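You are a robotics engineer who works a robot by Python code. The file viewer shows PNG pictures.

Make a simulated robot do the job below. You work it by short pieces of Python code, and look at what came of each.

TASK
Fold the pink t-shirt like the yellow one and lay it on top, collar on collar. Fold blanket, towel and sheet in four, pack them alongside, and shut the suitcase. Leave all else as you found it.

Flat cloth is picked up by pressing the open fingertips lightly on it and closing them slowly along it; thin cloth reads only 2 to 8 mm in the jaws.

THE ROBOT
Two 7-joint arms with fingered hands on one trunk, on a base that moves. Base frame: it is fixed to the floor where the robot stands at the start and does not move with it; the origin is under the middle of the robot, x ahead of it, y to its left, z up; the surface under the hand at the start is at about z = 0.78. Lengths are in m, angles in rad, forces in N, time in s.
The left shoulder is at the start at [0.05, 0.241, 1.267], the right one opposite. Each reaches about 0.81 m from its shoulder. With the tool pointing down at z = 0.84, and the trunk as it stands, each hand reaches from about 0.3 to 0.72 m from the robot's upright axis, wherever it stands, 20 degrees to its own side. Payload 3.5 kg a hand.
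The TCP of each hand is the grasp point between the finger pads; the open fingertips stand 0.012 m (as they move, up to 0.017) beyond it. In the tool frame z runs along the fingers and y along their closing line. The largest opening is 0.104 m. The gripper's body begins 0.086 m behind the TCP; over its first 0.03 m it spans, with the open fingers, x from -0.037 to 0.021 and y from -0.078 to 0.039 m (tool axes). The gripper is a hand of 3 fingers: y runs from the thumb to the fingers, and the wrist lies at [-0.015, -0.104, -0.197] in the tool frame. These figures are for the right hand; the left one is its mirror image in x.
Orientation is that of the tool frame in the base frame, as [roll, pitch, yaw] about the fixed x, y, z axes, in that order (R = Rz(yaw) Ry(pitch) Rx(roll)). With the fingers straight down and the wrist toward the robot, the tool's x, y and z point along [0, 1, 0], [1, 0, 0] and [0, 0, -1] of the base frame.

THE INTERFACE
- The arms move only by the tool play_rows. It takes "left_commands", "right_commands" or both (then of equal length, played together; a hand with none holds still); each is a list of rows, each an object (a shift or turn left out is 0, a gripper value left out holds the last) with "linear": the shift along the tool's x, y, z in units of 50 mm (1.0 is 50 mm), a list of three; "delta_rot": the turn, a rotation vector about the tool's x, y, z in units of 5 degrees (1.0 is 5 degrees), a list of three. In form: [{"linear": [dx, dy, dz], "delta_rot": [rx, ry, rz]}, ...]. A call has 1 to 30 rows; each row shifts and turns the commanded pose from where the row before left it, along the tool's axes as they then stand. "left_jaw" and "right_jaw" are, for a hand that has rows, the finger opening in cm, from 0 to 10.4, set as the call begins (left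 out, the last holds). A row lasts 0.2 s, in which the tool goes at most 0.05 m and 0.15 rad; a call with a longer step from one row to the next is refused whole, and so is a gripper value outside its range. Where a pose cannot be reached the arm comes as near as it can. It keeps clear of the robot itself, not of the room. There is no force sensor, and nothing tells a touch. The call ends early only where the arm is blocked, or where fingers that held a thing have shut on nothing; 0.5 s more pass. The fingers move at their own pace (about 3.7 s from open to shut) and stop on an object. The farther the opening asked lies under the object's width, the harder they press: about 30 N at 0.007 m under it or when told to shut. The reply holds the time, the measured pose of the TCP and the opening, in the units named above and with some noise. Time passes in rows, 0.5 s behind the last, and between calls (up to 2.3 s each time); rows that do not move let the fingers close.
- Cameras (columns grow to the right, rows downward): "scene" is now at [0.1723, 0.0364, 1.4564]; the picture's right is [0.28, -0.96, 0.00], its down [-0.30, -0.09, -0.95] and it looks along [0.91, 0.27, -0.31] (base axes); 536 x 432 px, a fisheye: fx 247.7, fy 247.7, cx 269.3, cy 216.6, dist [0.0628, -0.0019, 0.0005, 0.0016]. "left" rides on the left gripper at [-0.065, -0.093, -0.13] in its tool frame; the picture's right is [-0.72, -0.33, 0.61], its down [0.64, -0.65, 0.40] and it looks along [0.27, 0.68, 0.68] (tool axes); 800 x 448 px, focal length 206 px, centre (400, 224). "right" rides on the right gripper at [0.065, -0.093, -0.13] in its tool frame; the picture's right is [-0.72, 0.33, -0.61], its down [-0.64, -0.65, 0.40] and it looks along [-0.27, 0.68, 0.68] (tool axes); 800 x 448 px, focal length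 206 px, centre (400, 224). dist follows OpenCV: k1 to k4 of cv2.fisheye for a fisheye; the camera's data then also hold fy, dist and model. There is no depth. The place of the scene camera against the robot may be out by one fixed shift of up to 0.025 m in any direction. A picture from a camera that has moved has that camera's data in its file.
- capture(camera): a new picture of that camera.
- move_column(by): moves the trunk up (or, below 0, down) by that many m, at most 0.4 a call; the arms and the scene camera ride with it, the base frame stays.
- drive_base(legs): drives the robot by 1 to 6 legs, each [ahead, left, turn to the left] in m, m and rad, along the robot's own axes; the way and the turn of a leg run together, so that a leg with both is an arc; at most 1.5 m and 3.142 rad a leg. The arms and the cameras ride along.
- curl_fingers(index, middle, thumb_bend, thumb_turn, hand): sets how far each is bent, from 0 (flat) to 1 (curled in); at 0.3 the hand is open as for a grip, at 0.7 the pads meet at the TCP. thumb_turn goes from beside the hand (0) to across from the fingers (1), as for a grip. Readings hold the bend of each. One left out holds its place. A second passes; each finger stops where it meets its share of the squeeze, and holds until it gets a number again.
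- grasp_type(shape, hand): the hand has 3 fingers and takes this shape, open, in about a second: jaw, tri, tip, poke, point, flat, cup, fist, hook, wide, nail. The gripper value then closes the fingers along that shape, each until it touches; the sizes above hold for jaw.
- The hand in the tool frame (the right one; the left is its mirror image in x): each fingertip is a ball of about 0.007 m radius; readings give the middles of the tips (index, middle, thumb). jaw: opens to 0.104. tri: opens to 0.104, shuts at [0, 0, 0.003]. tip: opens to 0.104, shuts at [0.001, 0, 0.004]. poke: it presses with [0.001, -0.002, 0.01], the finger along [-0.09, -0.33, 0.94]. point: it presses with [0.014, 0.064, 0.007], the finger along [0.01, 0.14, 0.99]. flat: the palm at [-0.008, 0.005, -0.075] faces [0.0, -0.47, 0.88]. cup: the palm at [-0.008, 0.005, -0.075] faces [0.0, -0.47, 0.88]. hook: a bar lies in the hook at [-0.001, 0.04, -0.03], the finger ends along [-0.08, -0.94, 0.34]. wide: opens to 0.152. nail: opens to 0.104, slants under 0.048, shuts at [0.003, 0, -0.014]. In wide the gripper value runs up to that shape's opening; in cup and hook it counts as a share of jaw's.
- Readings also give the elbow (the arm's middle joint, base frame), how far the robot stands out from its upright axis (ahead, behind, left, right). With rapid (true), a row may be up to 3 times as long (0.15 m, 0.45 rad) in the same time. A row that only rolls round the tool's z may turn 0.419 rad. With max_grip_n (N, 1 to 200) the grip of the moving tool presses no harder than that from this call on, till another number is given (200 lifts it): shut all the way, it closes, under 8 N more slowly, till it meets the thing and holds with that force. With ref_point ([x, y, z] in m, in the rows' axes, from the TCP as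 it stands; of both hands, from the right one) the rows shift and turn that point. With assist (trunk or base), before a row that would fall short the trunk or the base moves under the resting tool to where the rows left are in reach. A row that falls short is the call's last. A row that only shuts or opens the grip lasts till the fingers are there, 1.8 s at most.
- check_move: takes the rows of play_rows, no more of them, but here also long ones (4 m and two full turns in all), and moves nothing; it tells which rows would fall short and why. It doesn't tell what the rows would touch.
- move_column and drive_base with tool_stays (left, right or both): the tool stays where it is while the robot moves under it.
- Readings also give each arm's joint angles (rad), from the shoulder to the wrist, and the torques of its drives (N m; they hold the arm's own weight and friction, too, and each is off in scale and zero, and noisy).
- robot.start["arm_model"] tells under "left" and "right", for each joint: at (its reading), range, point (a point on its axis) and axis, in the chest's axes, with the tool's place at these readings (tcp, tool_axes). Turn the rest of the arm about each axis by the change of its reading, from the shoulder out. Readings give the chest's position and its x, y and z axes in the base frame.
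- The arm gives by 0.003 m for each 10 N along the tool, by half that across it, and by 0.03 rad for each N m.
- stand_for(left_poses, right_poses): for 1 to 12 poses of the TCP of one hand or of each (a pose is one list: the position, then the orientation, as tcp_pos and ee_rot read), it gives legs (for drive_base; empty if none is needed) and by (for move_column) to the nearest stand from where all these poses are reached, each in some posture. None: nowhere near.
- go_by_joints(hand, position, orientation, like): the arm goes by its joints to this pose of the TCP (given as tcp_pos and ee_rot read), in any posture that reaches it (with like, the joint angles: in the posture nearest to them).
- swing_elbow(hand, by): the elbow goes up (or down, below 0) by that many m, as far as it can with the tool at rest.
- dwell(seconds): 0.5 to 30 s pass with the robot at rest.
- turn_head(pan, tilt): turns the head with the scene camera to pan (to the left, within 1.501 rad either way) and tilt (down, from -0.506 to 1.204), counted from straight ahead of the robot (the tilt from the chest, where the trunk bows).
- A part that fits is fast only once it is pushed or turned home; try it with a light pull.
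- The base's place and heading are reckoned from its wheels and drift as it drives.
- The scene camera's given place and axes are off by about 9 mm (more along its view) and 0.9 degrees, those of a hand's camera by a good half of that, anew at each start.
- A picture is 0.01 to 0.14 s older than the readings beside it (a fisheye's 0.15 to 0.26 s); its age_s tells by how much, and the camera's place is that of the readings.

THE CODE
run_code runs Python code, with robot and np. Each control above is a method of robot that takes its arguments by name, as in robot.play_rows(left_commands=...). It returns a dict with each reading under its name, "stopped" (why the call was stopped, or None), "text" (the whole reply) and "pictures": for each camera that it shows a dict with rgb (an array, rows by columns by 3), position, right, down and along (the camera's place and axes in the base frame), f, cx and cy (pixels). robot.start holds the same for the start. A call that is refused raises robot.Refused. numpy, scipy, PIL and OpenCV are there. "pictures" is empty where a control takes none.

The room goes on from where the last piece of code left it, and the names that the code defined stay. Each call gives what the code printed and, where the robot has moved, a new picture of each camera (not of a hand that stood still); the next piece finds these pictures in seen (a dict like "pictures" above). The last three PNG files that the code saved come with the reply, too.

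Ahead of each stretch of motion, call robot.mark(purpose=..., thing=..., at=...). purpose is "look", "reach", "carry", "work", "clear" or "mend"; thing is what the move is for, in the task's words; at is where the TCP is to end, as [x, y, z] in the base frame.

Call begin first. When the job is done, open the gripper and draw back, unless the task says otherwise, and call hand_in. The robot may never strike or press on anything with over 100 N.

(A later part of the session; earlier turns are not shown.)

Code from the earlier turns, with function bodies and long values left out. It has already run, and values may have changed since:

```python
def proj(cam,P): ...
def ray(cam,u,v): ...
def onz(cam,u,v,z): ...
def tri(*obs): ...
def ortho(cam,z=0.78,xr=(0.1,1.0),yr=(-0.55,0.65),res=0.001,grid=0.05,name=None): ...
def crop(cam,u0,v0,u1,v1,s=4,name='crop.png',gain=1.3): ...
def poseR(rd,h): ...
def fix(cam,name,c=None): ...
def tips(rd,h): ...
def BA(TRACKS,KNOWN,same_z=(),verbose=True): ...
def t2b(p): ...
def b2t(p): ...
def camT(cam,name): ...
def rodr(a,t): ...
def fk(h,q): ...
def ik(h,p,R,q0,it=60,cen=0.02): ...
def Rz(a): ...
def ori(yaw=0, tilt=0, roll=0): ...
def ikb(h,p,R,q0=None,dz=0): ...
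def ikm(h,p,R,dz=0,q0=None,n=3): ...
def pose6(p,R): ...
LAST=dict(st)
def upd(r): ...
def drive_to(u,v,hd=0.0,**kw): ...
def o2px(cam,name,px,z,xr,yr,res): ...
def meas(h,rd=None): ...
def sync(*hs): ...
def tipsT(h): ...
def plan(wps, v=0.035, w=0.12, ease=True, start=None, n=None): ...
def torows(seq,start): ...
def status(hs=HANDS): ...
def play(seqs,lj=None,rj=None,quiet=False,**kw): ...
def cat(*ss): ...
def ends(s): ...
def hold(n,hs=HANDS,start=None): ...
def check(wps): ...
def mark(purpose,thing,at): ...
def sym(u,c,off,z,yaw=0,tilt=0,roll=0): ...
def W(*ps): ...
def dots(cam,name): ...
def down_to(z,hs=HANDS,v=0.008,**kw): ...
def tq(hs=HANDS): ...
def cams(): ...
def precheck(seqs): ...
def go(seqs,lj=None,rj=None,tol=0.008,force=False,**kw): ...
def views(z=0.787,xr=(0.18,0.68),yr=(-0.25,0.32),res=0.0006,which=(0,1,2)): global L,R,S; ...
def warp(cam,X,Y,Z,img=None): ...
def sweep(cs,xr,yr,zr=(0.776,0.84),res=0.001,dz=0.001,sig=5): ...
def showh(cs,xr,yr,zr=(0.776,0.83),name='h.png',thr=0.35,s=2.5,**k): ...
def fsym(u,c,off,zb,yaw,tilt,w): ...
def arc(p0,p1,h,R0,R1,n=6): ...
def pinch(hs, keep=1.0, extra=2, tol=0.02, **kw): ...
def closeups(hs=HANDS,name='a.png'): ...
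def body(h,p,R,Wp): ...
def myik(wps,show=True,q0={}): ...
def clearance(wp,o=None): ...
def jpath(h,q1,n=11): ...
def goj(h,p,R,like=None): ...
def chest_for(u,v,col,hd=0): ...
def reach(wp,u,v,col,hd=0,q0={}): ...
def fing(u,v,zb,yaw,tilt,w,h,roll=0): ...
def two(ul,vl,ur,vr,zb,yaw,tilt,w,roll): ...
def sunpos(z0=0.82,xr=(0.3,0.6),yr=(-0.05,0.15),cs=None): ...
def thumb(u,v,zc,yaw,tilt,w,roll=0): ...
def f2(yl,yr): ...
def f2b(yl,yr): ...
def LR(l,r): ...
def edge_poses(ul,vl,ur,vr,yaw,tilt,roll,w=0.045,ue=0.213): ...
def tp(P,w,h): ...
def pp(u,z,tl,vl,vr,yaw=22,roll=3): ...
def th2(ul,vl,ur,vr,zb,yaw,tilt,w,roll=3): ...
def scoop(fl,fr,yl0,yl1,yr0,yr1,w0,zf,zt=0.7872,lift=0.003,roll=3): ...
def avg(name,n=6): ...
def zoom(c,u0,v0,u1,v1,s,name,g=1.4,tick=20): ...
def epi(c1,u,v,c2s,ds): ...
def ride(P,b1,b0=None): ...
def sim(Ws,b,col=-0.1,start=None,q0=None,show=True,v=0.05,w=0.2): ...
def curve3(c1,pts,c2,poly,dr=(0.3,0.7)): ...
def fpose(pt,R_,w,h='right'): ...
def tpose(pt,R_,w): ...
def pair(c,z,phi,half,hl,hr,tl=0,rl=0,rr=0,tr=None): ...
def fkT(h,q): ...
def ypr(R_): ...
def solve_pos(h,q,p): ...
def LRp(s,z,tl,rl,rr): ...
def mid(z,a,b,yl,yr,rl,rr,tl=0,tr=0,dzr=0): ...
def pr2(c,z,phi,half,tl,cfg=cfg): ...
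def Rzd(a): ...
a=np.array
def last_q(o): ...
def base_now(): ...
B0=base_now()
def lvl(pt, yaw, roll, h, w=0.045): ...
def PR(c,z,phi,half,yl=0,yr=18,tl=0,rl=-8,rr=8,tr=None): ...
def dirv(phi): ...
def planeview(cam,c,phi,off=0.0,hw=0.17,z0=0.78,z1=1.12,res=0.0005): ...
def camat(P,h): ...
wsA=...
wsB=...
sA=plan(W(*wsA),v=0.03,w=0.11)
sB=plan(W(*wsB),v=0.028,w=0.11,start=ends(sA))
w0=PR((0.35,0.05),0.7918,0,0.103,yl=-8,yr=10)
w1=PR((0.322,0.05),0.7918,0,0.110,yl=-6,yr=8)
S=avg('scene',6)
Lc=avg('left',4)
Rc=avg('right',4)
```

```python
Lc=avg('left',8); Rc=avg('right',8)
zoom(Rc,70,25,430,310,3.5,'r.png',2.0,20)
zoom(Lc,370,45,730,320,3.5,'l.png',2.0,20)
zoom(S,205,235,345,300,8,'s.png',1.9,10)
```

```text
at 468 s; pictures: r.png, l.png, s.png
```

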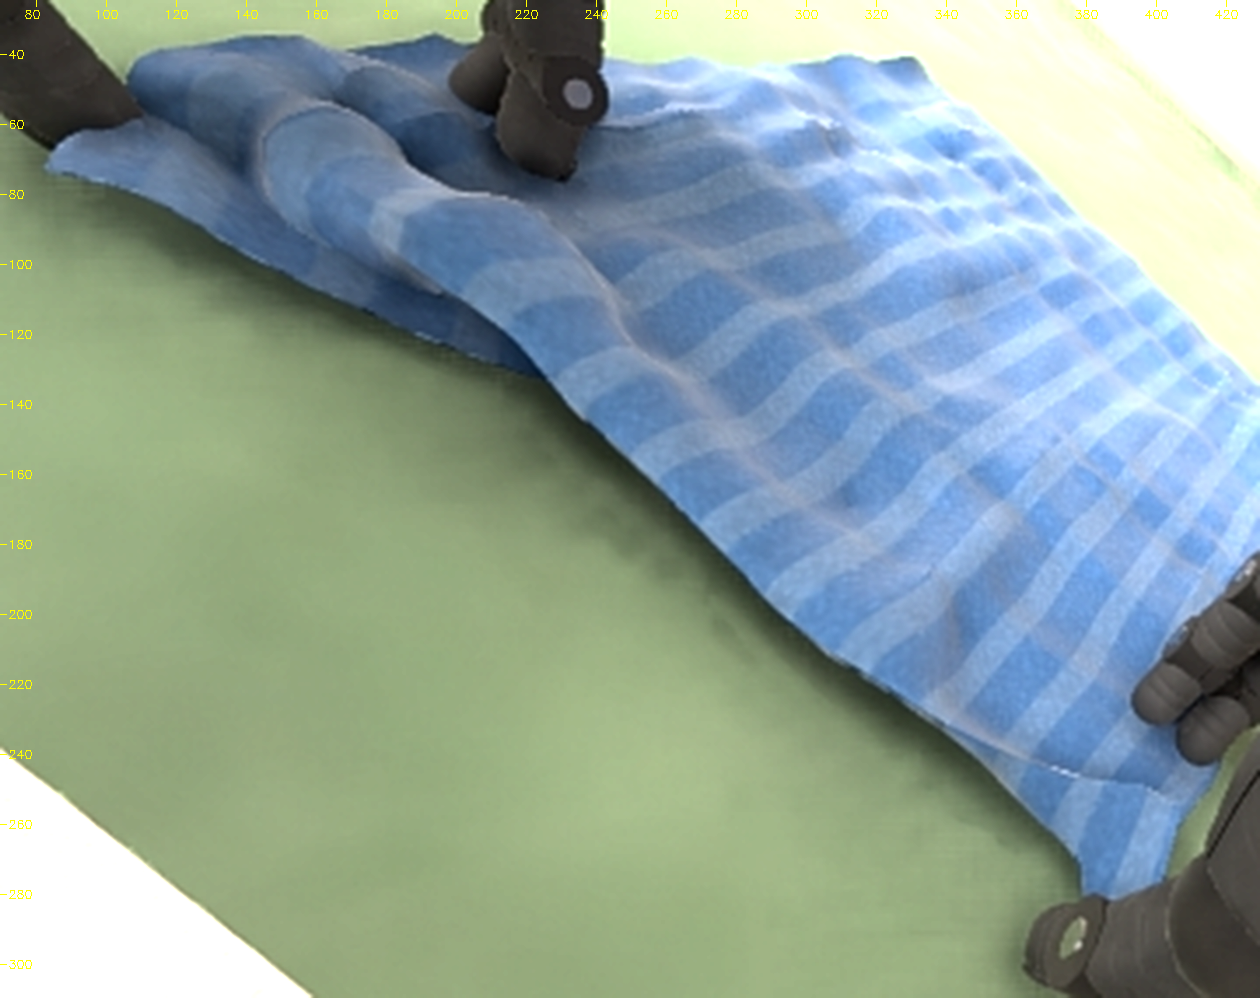

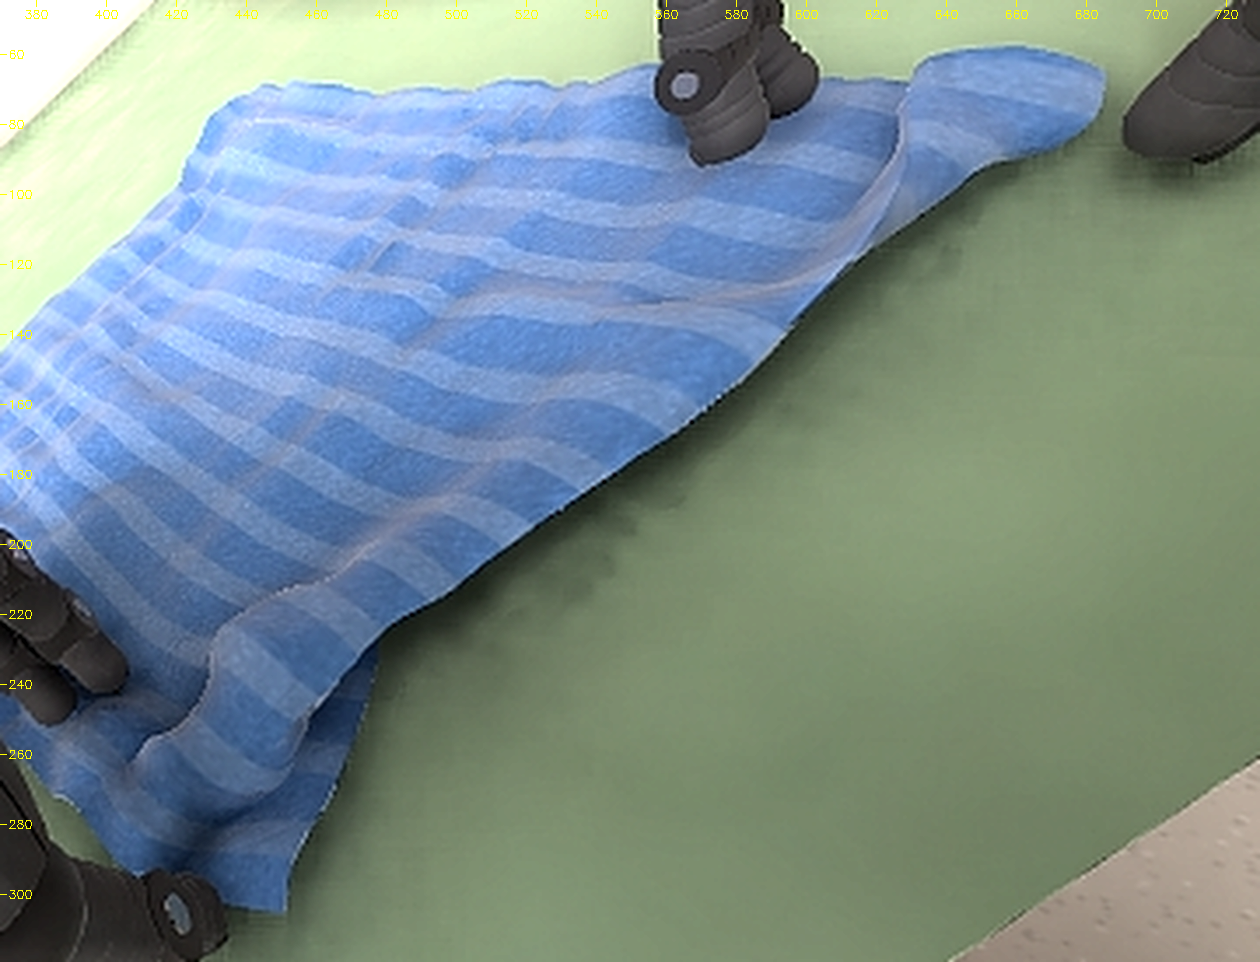

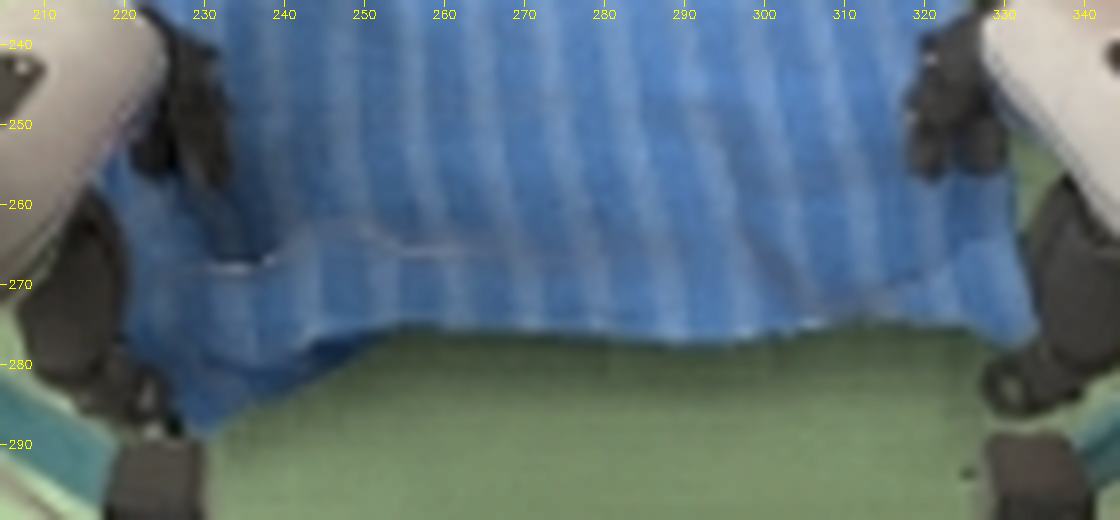

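```python
up=PR((0.335,0.052),0.83,0,0.105,yl=-6,yr=7)
pre=PR((0.42,0.064),0.825,2.5,0.074,yl=-4,yr=4,rl=-7,rr=7)
o=sim([up,pre],B0)
mark('reach','sheet',pre['right'][0])
go(plan(W(PR((0.323,0.05),0.812,0,0.11,yl=-6,yr=8),up,pre),v=0.022),lj=4.6,rj=4.6)
S=avg('scene',8); Lc=avg('left',5); Rc=avg('right',5)
ortho(S,z=0.783,xr=(0.24,0.62),yr=(-0.14,0.24),res=0.0005,grid=0.02,name='a.png')
ortho(Lc,z=0.783,xr=(0.24,0.62),yr=(-0.14,0.24),res=0.0005,grid=0.02,name='b.png')
ortho(Rc,z=0.783,xr=(0.24,0.62),yr=(-0.14,0.24),res=0.0005,grid=0.02,name='c.png');
```

```text
l 21 32 52
   r 22 36 49
   c  9  6  2
t 470.4 rows 9
  left p [0.417 0.139 0.825] err mm [-0.1  0.6  0.2] rot err deg [-0.2 -0.1  0. ] w 0.0446 tips z [0.822 0.82  0.823] bend [0.52, 0.53, 0.53, 1.0]
  right p [ 0.423 -0.01   0.825] err mm [ 0.1  0.3 -0.5] rot err deg [-0.1 -0.3  0.2] w 0.0436 tips z [0.821 0.82  0.822] bend [0.52, 0.53, 0.53, 1.0]
at 470 s; pictures: scene, right, left, a.png, b.png, c.png
```

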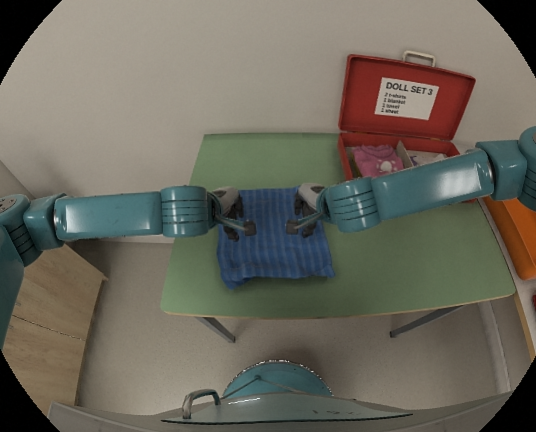

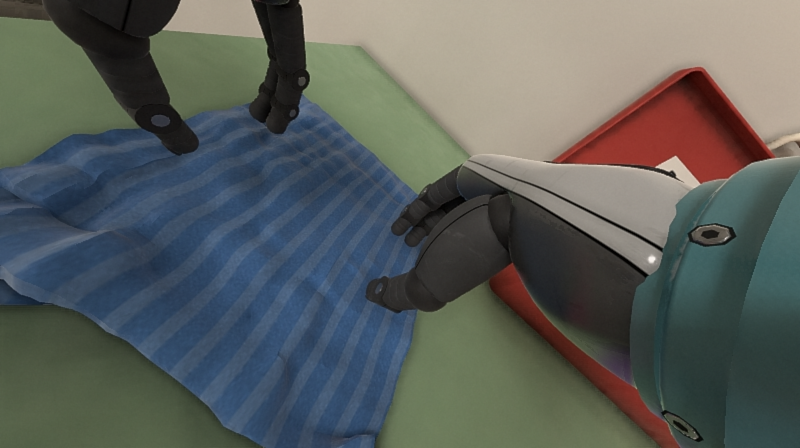

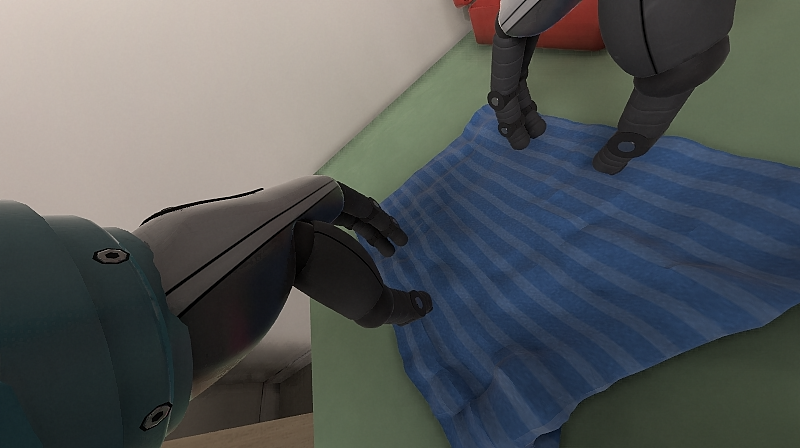

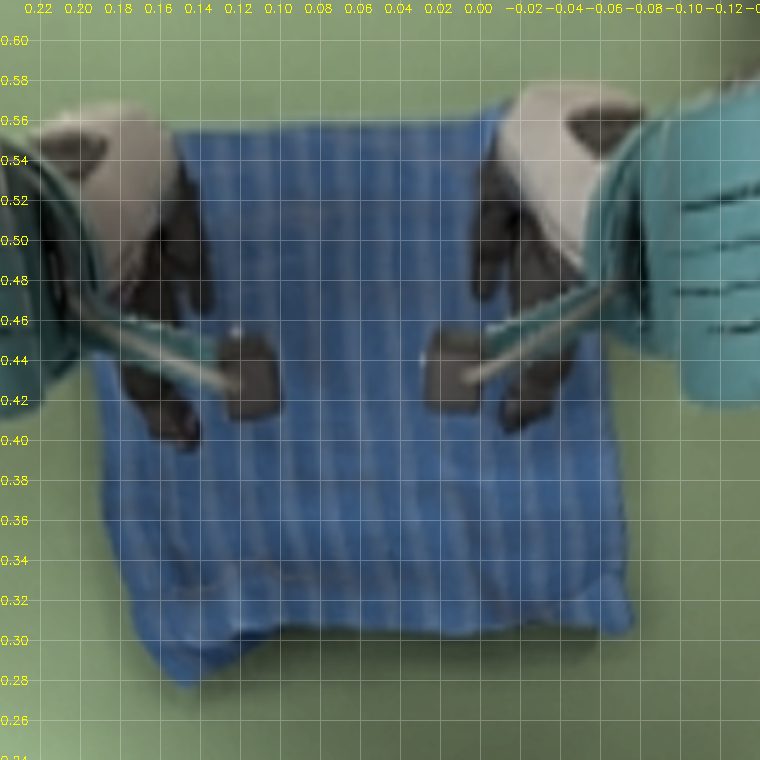

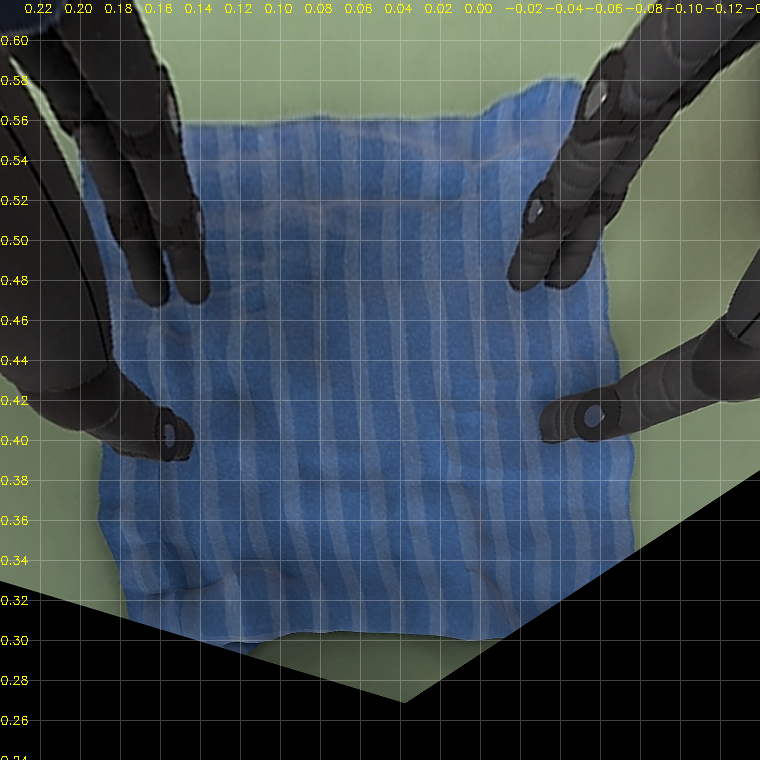

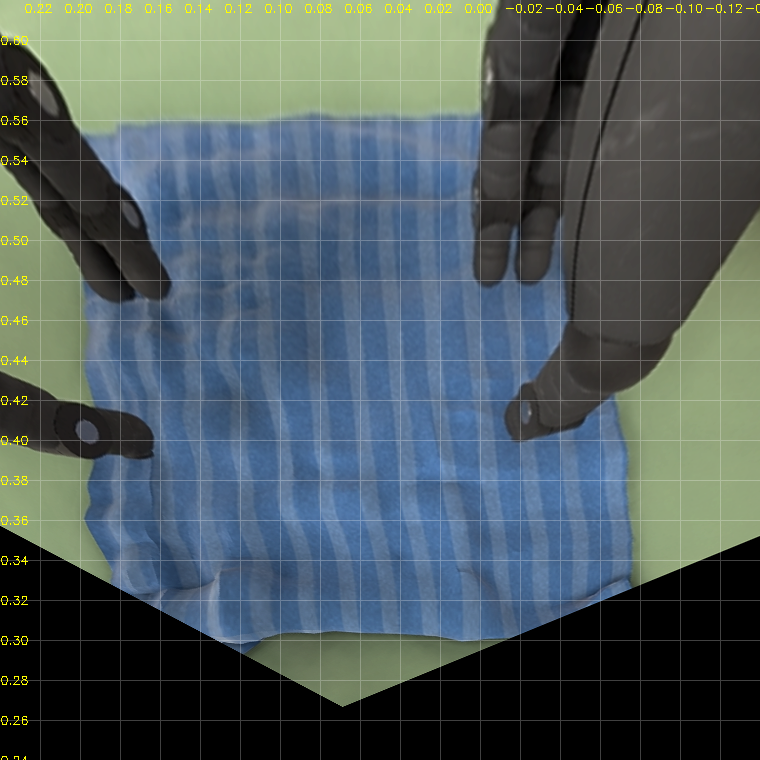

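```python
g=PR((0.4175,0.064),0.7918,2.5,0.075,yl=-4,yr=4,rl=-7,rr=7)
go(plan(W(g),v=0.012),tol=0.012)
pinch(('left','right'),keep=0.0,max_grip_n=15)
print(LAST['left_fingertips'],LAST['right_fingertips'])
mark('work','sheet',[0.5,-0.04,0.93])
ws_=[PR((0.42,0.064),0.85,2.5,0.076,yl=-4,yr=5,rl=-8,rr=8),PR((0.45,0.058),0.925,-10,0.077,yl=-4,yr=9,rl=-8,rr=8),PR((0.52,0.035),0.95,-32,0.077,yl=-3,yr=14,tl=3),PR((0.56,0.015),0.945,-45,0.077,yl=-2,yr=16,tl=5)]
o=sim(ws_,B0)
go(plan(W(*ws_),v=0.024,w=0.1))
print(LAST['left_fingertips'],LAST['right_fingertips'])
```

```text
t 471.6 rows 5
  left p [0.415 0.14  0.793] err mm [0.6 0.6 1. ] rot err deg [-0.1 -0.3  0.1] w 0.0446 tips z [0.79  0.789 0.79 ] bend [0.52, 0.53, 0.53, 1.0]
  right p [ 0.422 -0.011  0.793] err mm [ 0.8 -0.1  1. ] rot err deg [-0.1 -0.5  0.2] w 0.0436 tips z [0.79  0.788 0.79 ] bend [0.52, 0.53, 0.53, 1.0]
t 475.9 rows 10
  left p [0.414 0.14  0.792] err mm [-0.3  0.5  0.6] rot err deg [-0.1 -0.2  0.1] w 0.0 tips z [0.788 0.789 0.789] bend [0.7, 0.71, 0.7, 1.0]
  right p [ 0.421 -0.011  0.793] err mm [0.1 0.4 1.3] rot err deg [ 0.  -0.2  0.3] w 0.0 tips z [0.79  0.787 0.789] bend [0.7, 0.71, 0.7, 1.0]
[[-0.0044, 0.0023, 0.0047], [0.0098, 0.0022, 0.0025], [0.0024, -0.0044, 0.0029]] [[0.0048, 0.0008, 0.0038], [-0.0119, 0.0023, 0.0043], [-0.0007, -0.006, 0.0042]]
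   l 49 48 58 76 92 76 46
   r 50 52 51 54 61 62 61
   c  3  3  4  4  4  5  5
t 479.6 rows 16
  left p [0.614 0.07  0.945] err mm [-0.7  0.6 -0.2] rot err deg [-0.1 -0.2 -0.1] w 0.0 tips z [0.942 0.939 0.942] bend [0.7, 0.71, 0.71, 1.0]
  right p [ 0.505 -0.04   0.944] err mm [-0.2 -0.2 -0.6] rot err deg [-0.  -0.1  0.1] w 0.0 tips z [0.942 0.939 0.94 ] bend [0.7, 0.71, 0.7, 1.0]
[[-0.0066, 0.0043, 0.0037], [0.0116, 0.0028, 0.0044], [0.0009, -0.0051, 0.0027]] [[0.0053, 0.0022, 0.0037], [-0.0119, 0.0023, 0.0043], [-0.0007, -0.006, 0.0042]]
at 480 s; pictures: scene, right, left
```

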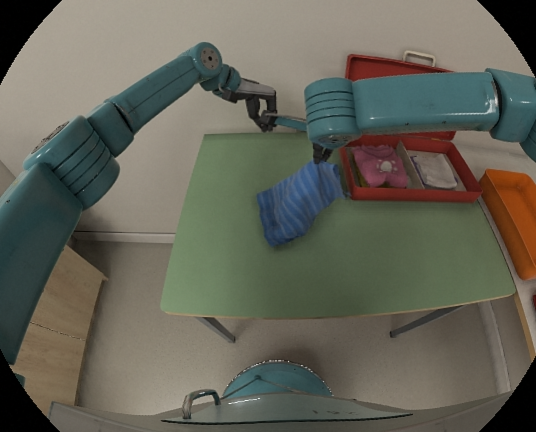

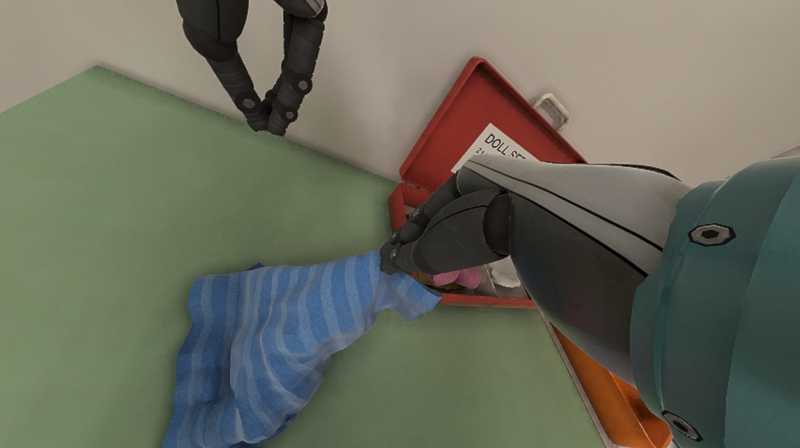

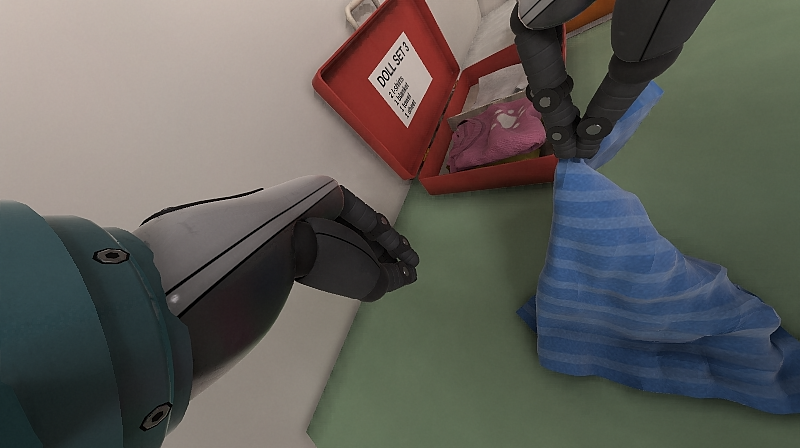

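```python
S=avg('scene',10); Lc=avg('left',6); Rc=avg('right',6)
zoom(S,245,145,360,258,9,'s.png',1.9,10)
zoom(Rc,150,235,450,448,4,'r.png',1.9,20)
zoom(Lc,500,70,800,430,3.2,'l.png',2.0,20)
```

```text
at 480 s; pictures: s.png, r.png, l.png
```

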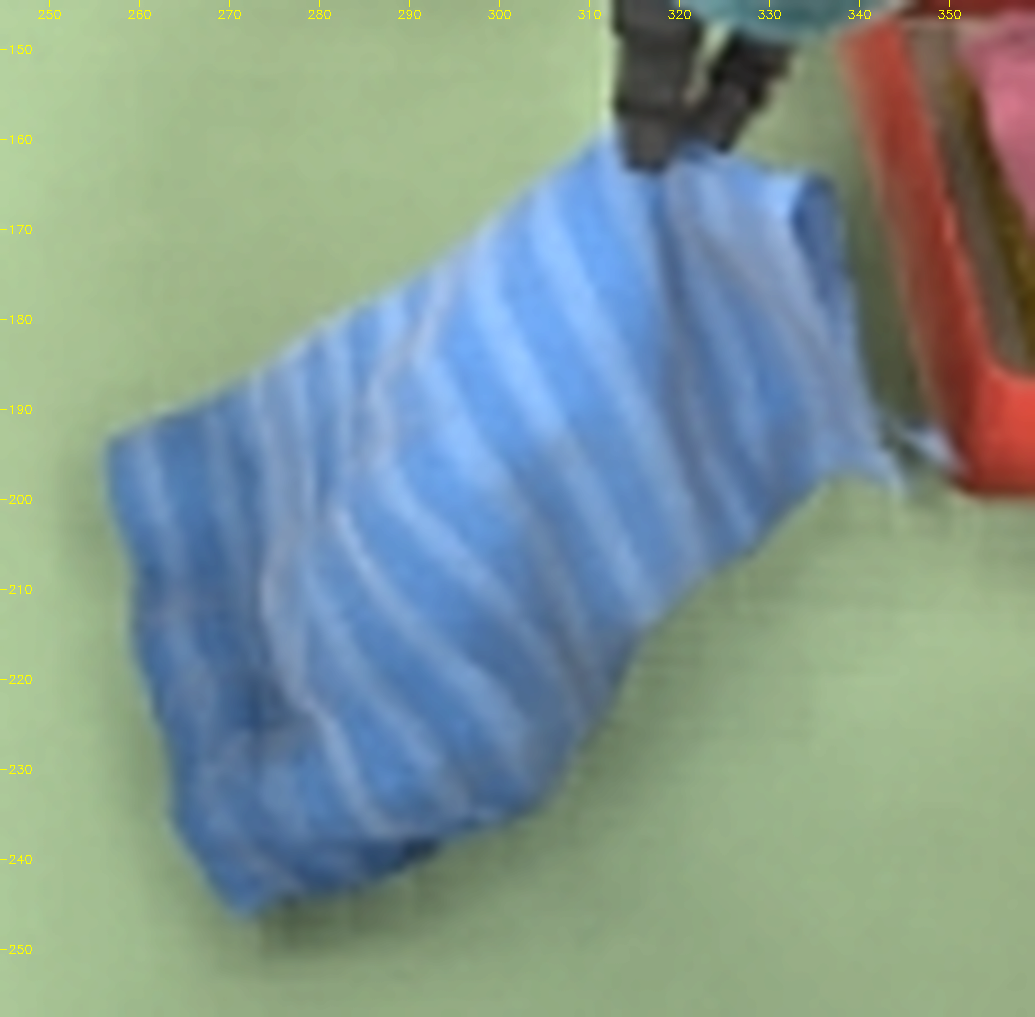

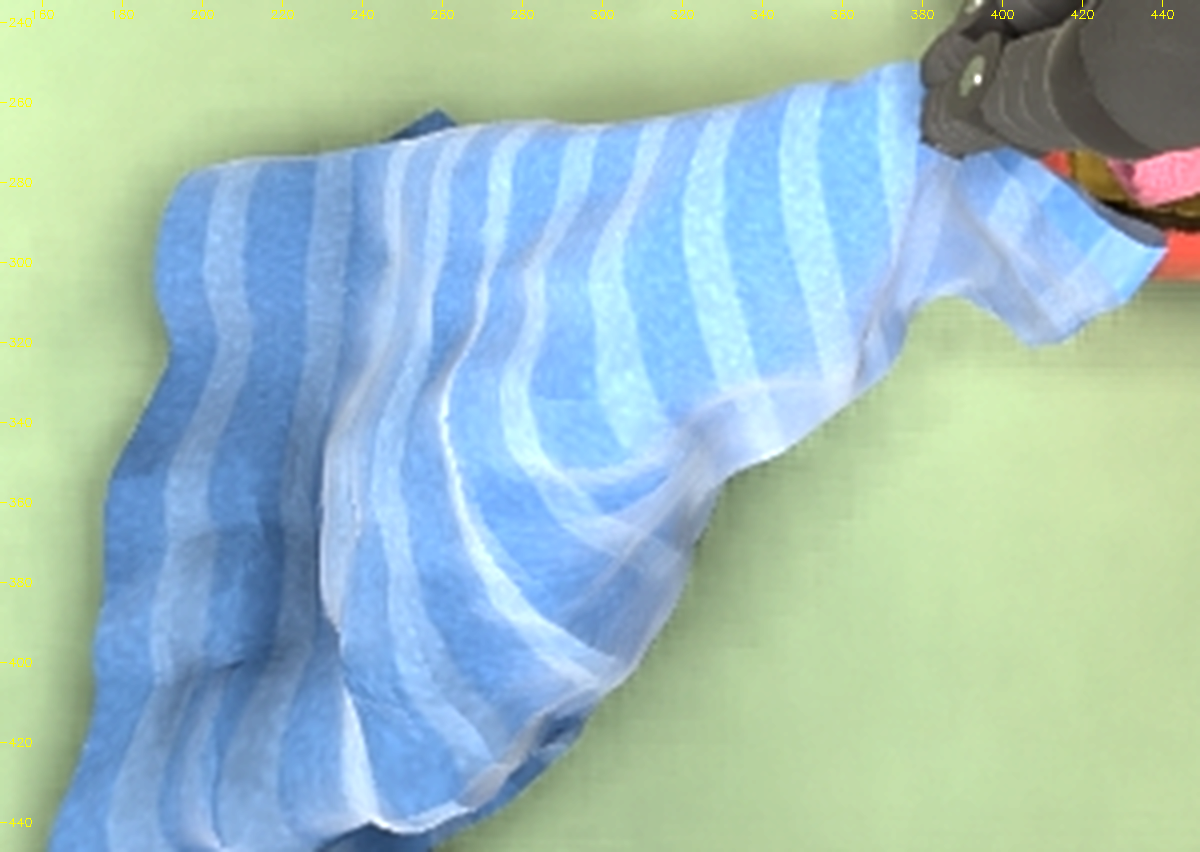

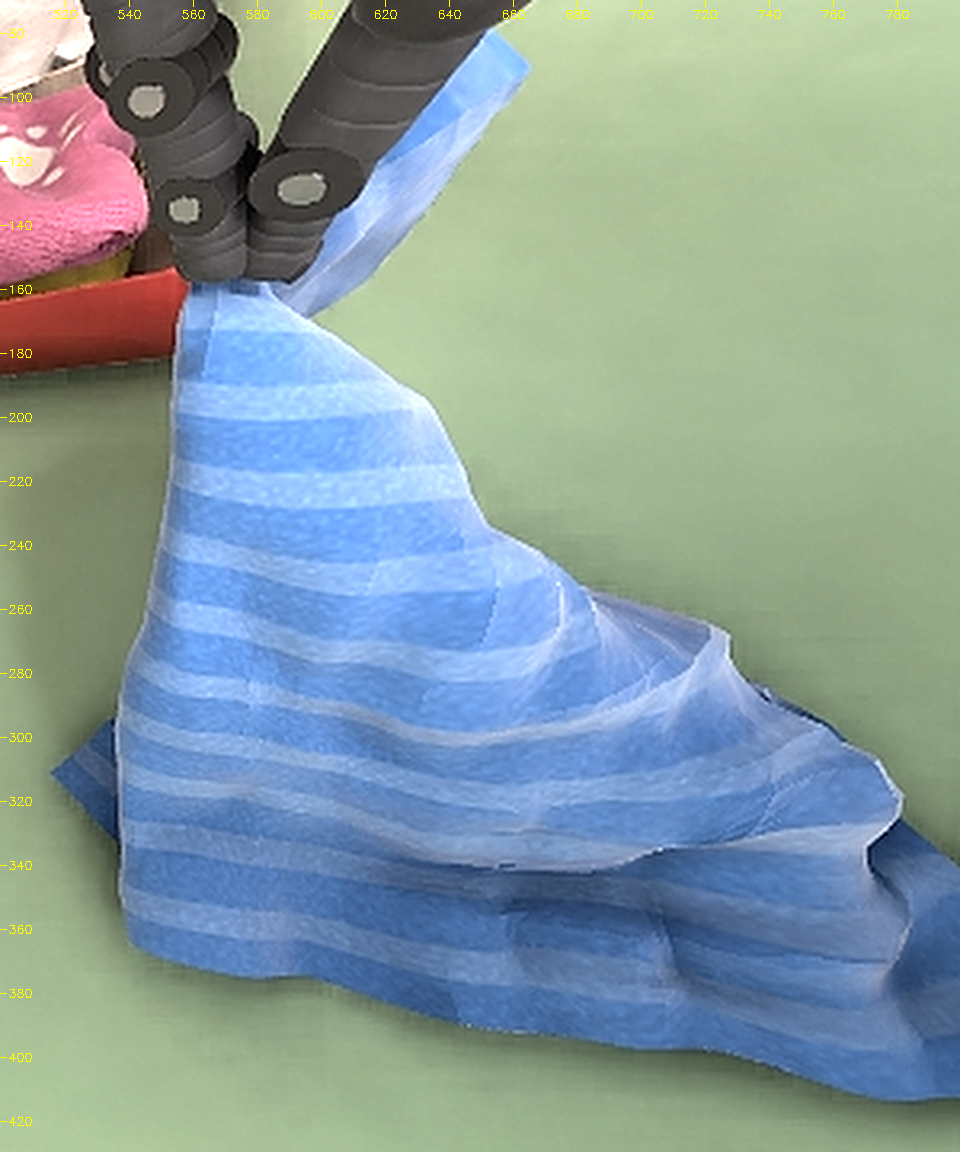

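```python
print('M',onz(S,271,246,0.785),'N',onz(Lc,515,310,0.783),'apex',tri((Lc,540,365),(S,256.5,194),(Rc,192,280)))
ws_=[LR((a([0.56,0.13,0.95]),ori(-28,4,-22)),(a([0.485,-0.036,0.975]),ori(-12,3,4))),LR((a([0.475,0.17,0.915]),ori(0,2,-45)),(a([0.465,-0.03,1.0]),ori(6,0,0)))]
o=sim(ws_,B0); print(last_q(o))
mark('mend','sheet',ws_[-1]['left'][0])
go(plan(W(*ws_),v=0.026,w=0.11),lj=5.5)
S=avg('scene',8); Lc=avg('left',5); Rc=avg('right',5)
zoom(S,240,130,360,258,8,'s.png',1.9,10)
print(LAST['right_fingertips'])
```

```text
M [0.38  0.063 0.785] N [0.561 0.051 0.783] apex (array([0.532, 0.102, 0.791]), [0.002, 0.0006, 0.0023])
   l 72 89 99 93 77 64
   r 63 64 65 65 65 64
   c  7  9 11 13 15 16
{'left': array([ 1.25,  0.97, -1.37,  1.87,  0.97, -0.49,  1.34]), 'right': array([ 2.08,  0.49, -1.88,  1.86,  1.17, -1.17,  1.4 ])}
t 483.1 rows 12
  left p [0.474 0.171 0.915] err mm [-0.5  1.  -0.1] rot err deg [-0.1 -0.  -0. ] w 0.0562 tips z [0.918 0.906 0.911] bend [0.49, 0.49, 0.47, 1.0]
  right p [ 0.465 -0.031  1.   ] err mm [-0.2 -0.7 -0.3] rot err deg [-0.   0.1  0. ] w 0.0 tips z [0.996 0.995 0.996] bend [0.7, 0.71, 0.7, 1.0]
[[0.0052, 0.0003, 0.0037], [-0.0119, 0.0023, 0.0043], [-0.0007, -0.006, 0.0042]]
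at 483 s; pictures: scene, right, left, s.png
```

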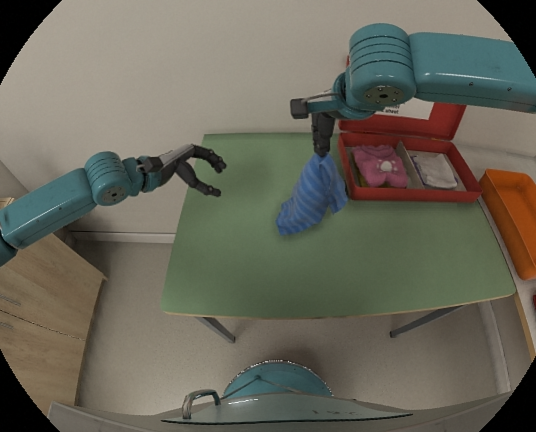

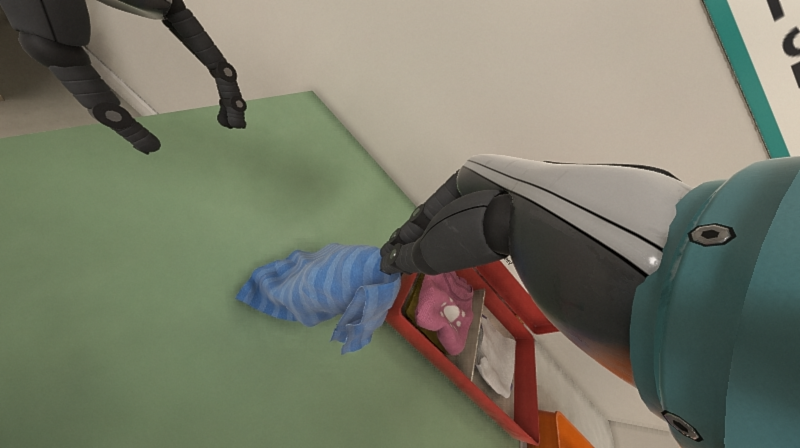

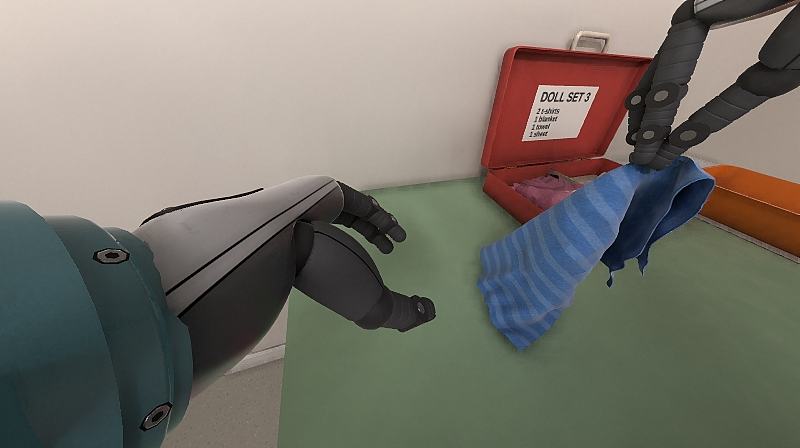

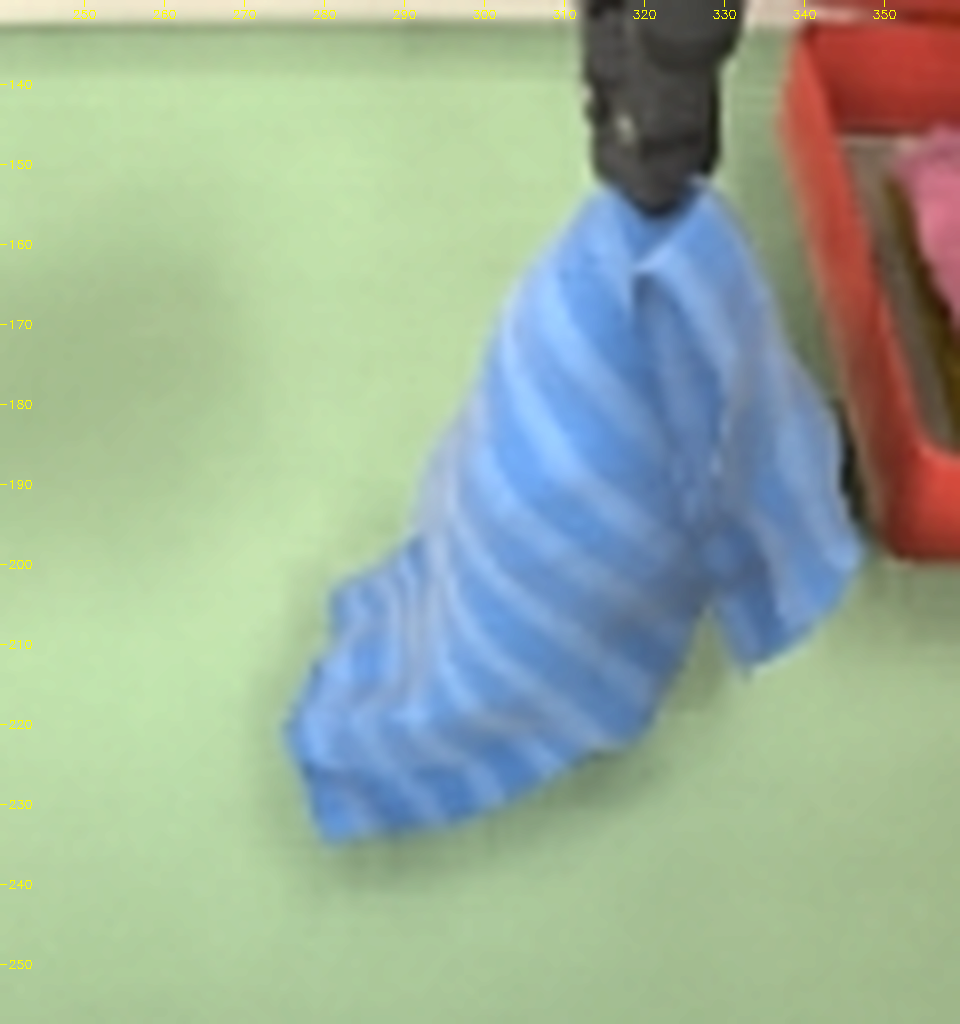

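```python
zoom(Lc,465,140,730,365,4.8,'l.png',1.9,20)
zoom(Rc,225,230,420,365,6,'r.png',1.7,10)
print('M',tri((S,280,235),(Lc,521,351),(Rc,237,296)))
print('end',tri((S,280.5,204),(Lc,480,250)), proj(Rc,tri((S,280.5,204),(Lc,480,250))[0]))
print('kink',tri((S,275,221),(Lc,478,285)), proj(Rc,tri((S,275,221),(Lc,478,285))[0]))
print(Lc['position'],Rc['position'])
```

```text
M (array([0.409, 0.041, 0.788]), [0.0014, 0.0015, 0.0022])
end (array([0.501, 0.038, 0.827]), [0.0253, 0.0253]) [301.068 240.936]
kink (array([0.476, 0.048, 0.786]), [0.0231, 0.0231]) [275.032 256.766]
[0.376 0.218 1.05 ] [0.364 0.017 1.125]
at 483 s; pictures: l.png, r.png
```

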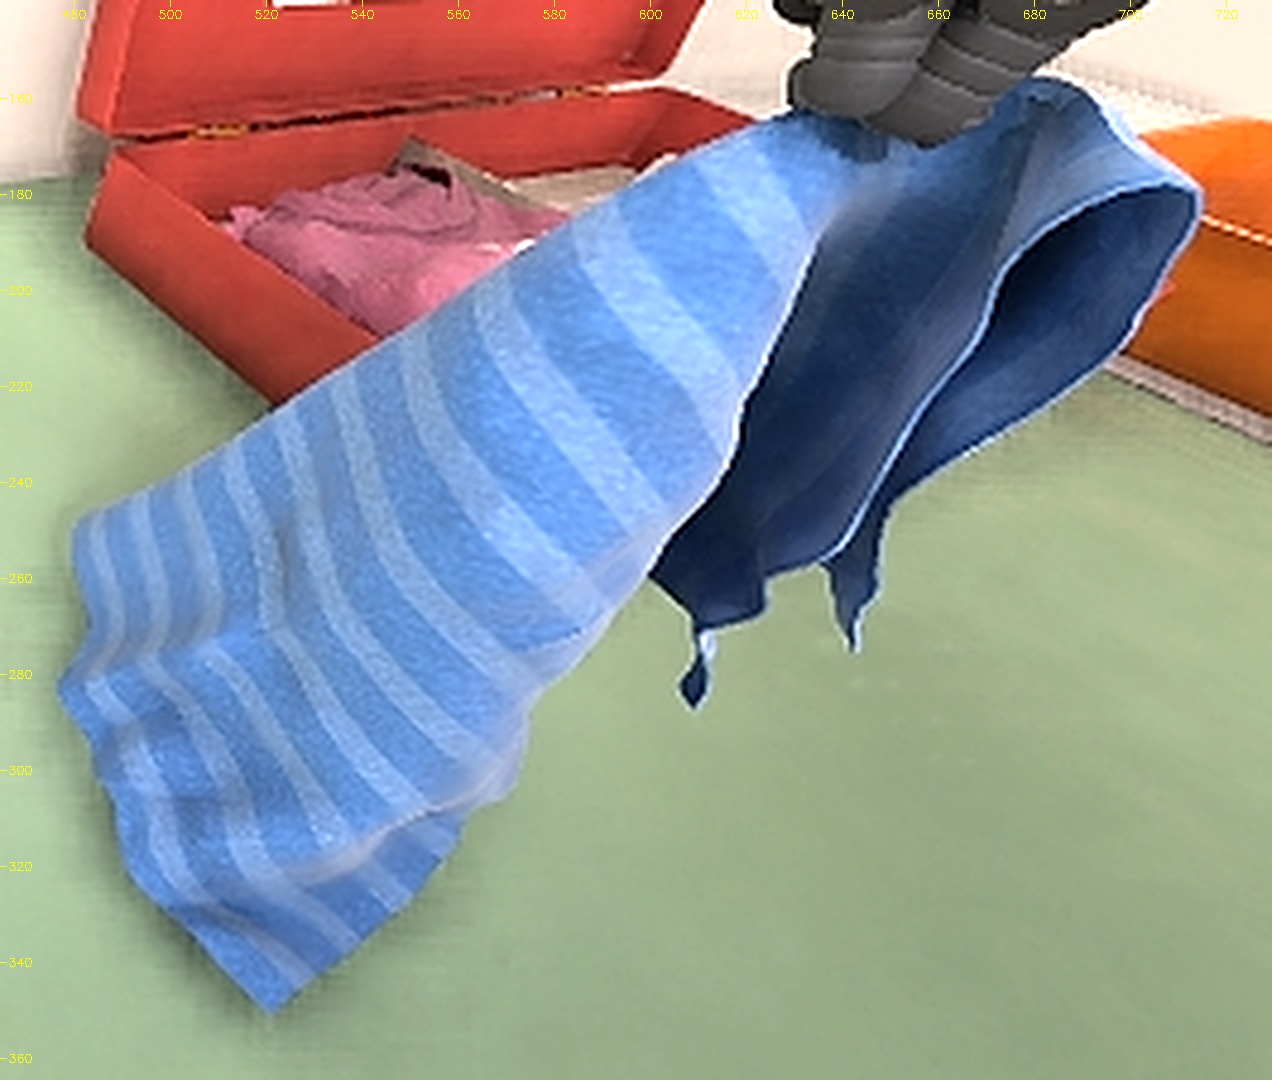

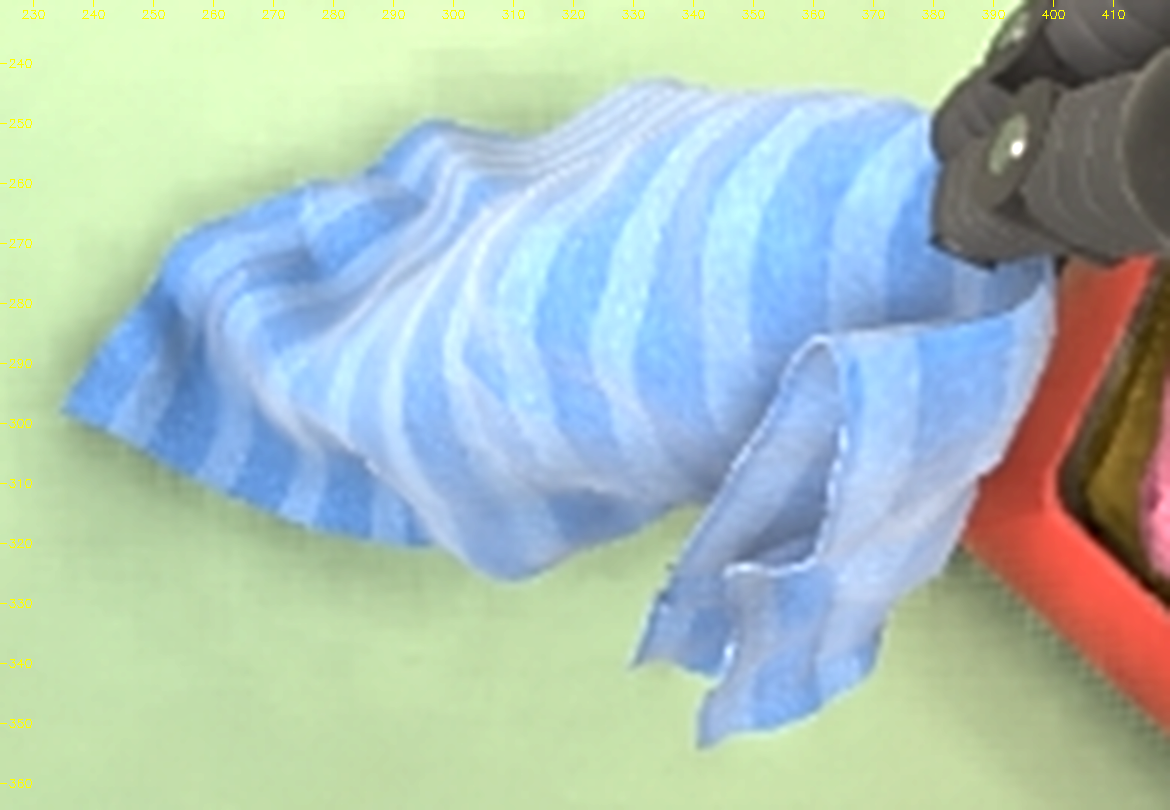

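```python
print('end',tri((Lc,480,250),(Rc,333,243)))
w=LR((a([0.47,0.16,0.935]),ori(-2,2,-52)),(a([0.455,-0.005,1.05]),ori(42,0,0)))
wm=LR((a([0.472,0.165,0.925]),ori(-1,2,-48)),(a([0.46,-0.02,1.035]),ori(18,0,0)))
o=sim([wm,w],B0); print(last_q(o))
seq=plan(W(wm,w),v=0.02,w=0.1)
go(cat(seq,hold(2,start=ends(seq))))
S=avg('scene',3);S=avg('scene',8); Lc=avg('left',5); Rc=avg('right',5)
zoom(S,250,110,370,245,7,'s.png',1.9,10)
zoom(Lc,430,100,760,380,3.6,'l.png',1.9,20)
zoom(Rc,270,200,470,370,5.5,'r.png',1.7,10)
print(LAST['right_fingertips'])
```

```text
end (array([0.547, 0.002, 0.804]), [0.0007, 0.0007])
   l 64 64 64 65
   r 65 67 70 74
   c 17 16 15 15
{'left': array([ 1.28,  0.99, -1.41,  1.86,  1.16, -0.36,  1.23]), 'right': array([ 2.08,  0.56, -1.75,  1.76,  1.54, -0.95,  0.55])}
t 485.7 rows 11
  left p [0.47  0.161 0.935] err mm [-0.2  0.9 -0.4] rot err deg [ 0.2 -0.2  0.2] w 0.0562 tips z [0.938 0.925 0.931] bend [0.49, 0.49, 0.47, 1.0]
  right p [ 0.455 -0.005  1.05 ] err mm [-0.2  0.2 -0.4] rot err deg [ 0.1 -0.2 -0. ] w 0.0 tips z [1.046 1.045 1.045] bend [0.7, 0.71, 0.7, 1.0]
[[0.0052, 0.0003, 0.0037], [-0.0119, 0.0023, 0.0043], [-0.0008, -0.0047, 0.0043]]
at 487 s; pictures: scene, right, left, s.png, l.png, r.png
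```

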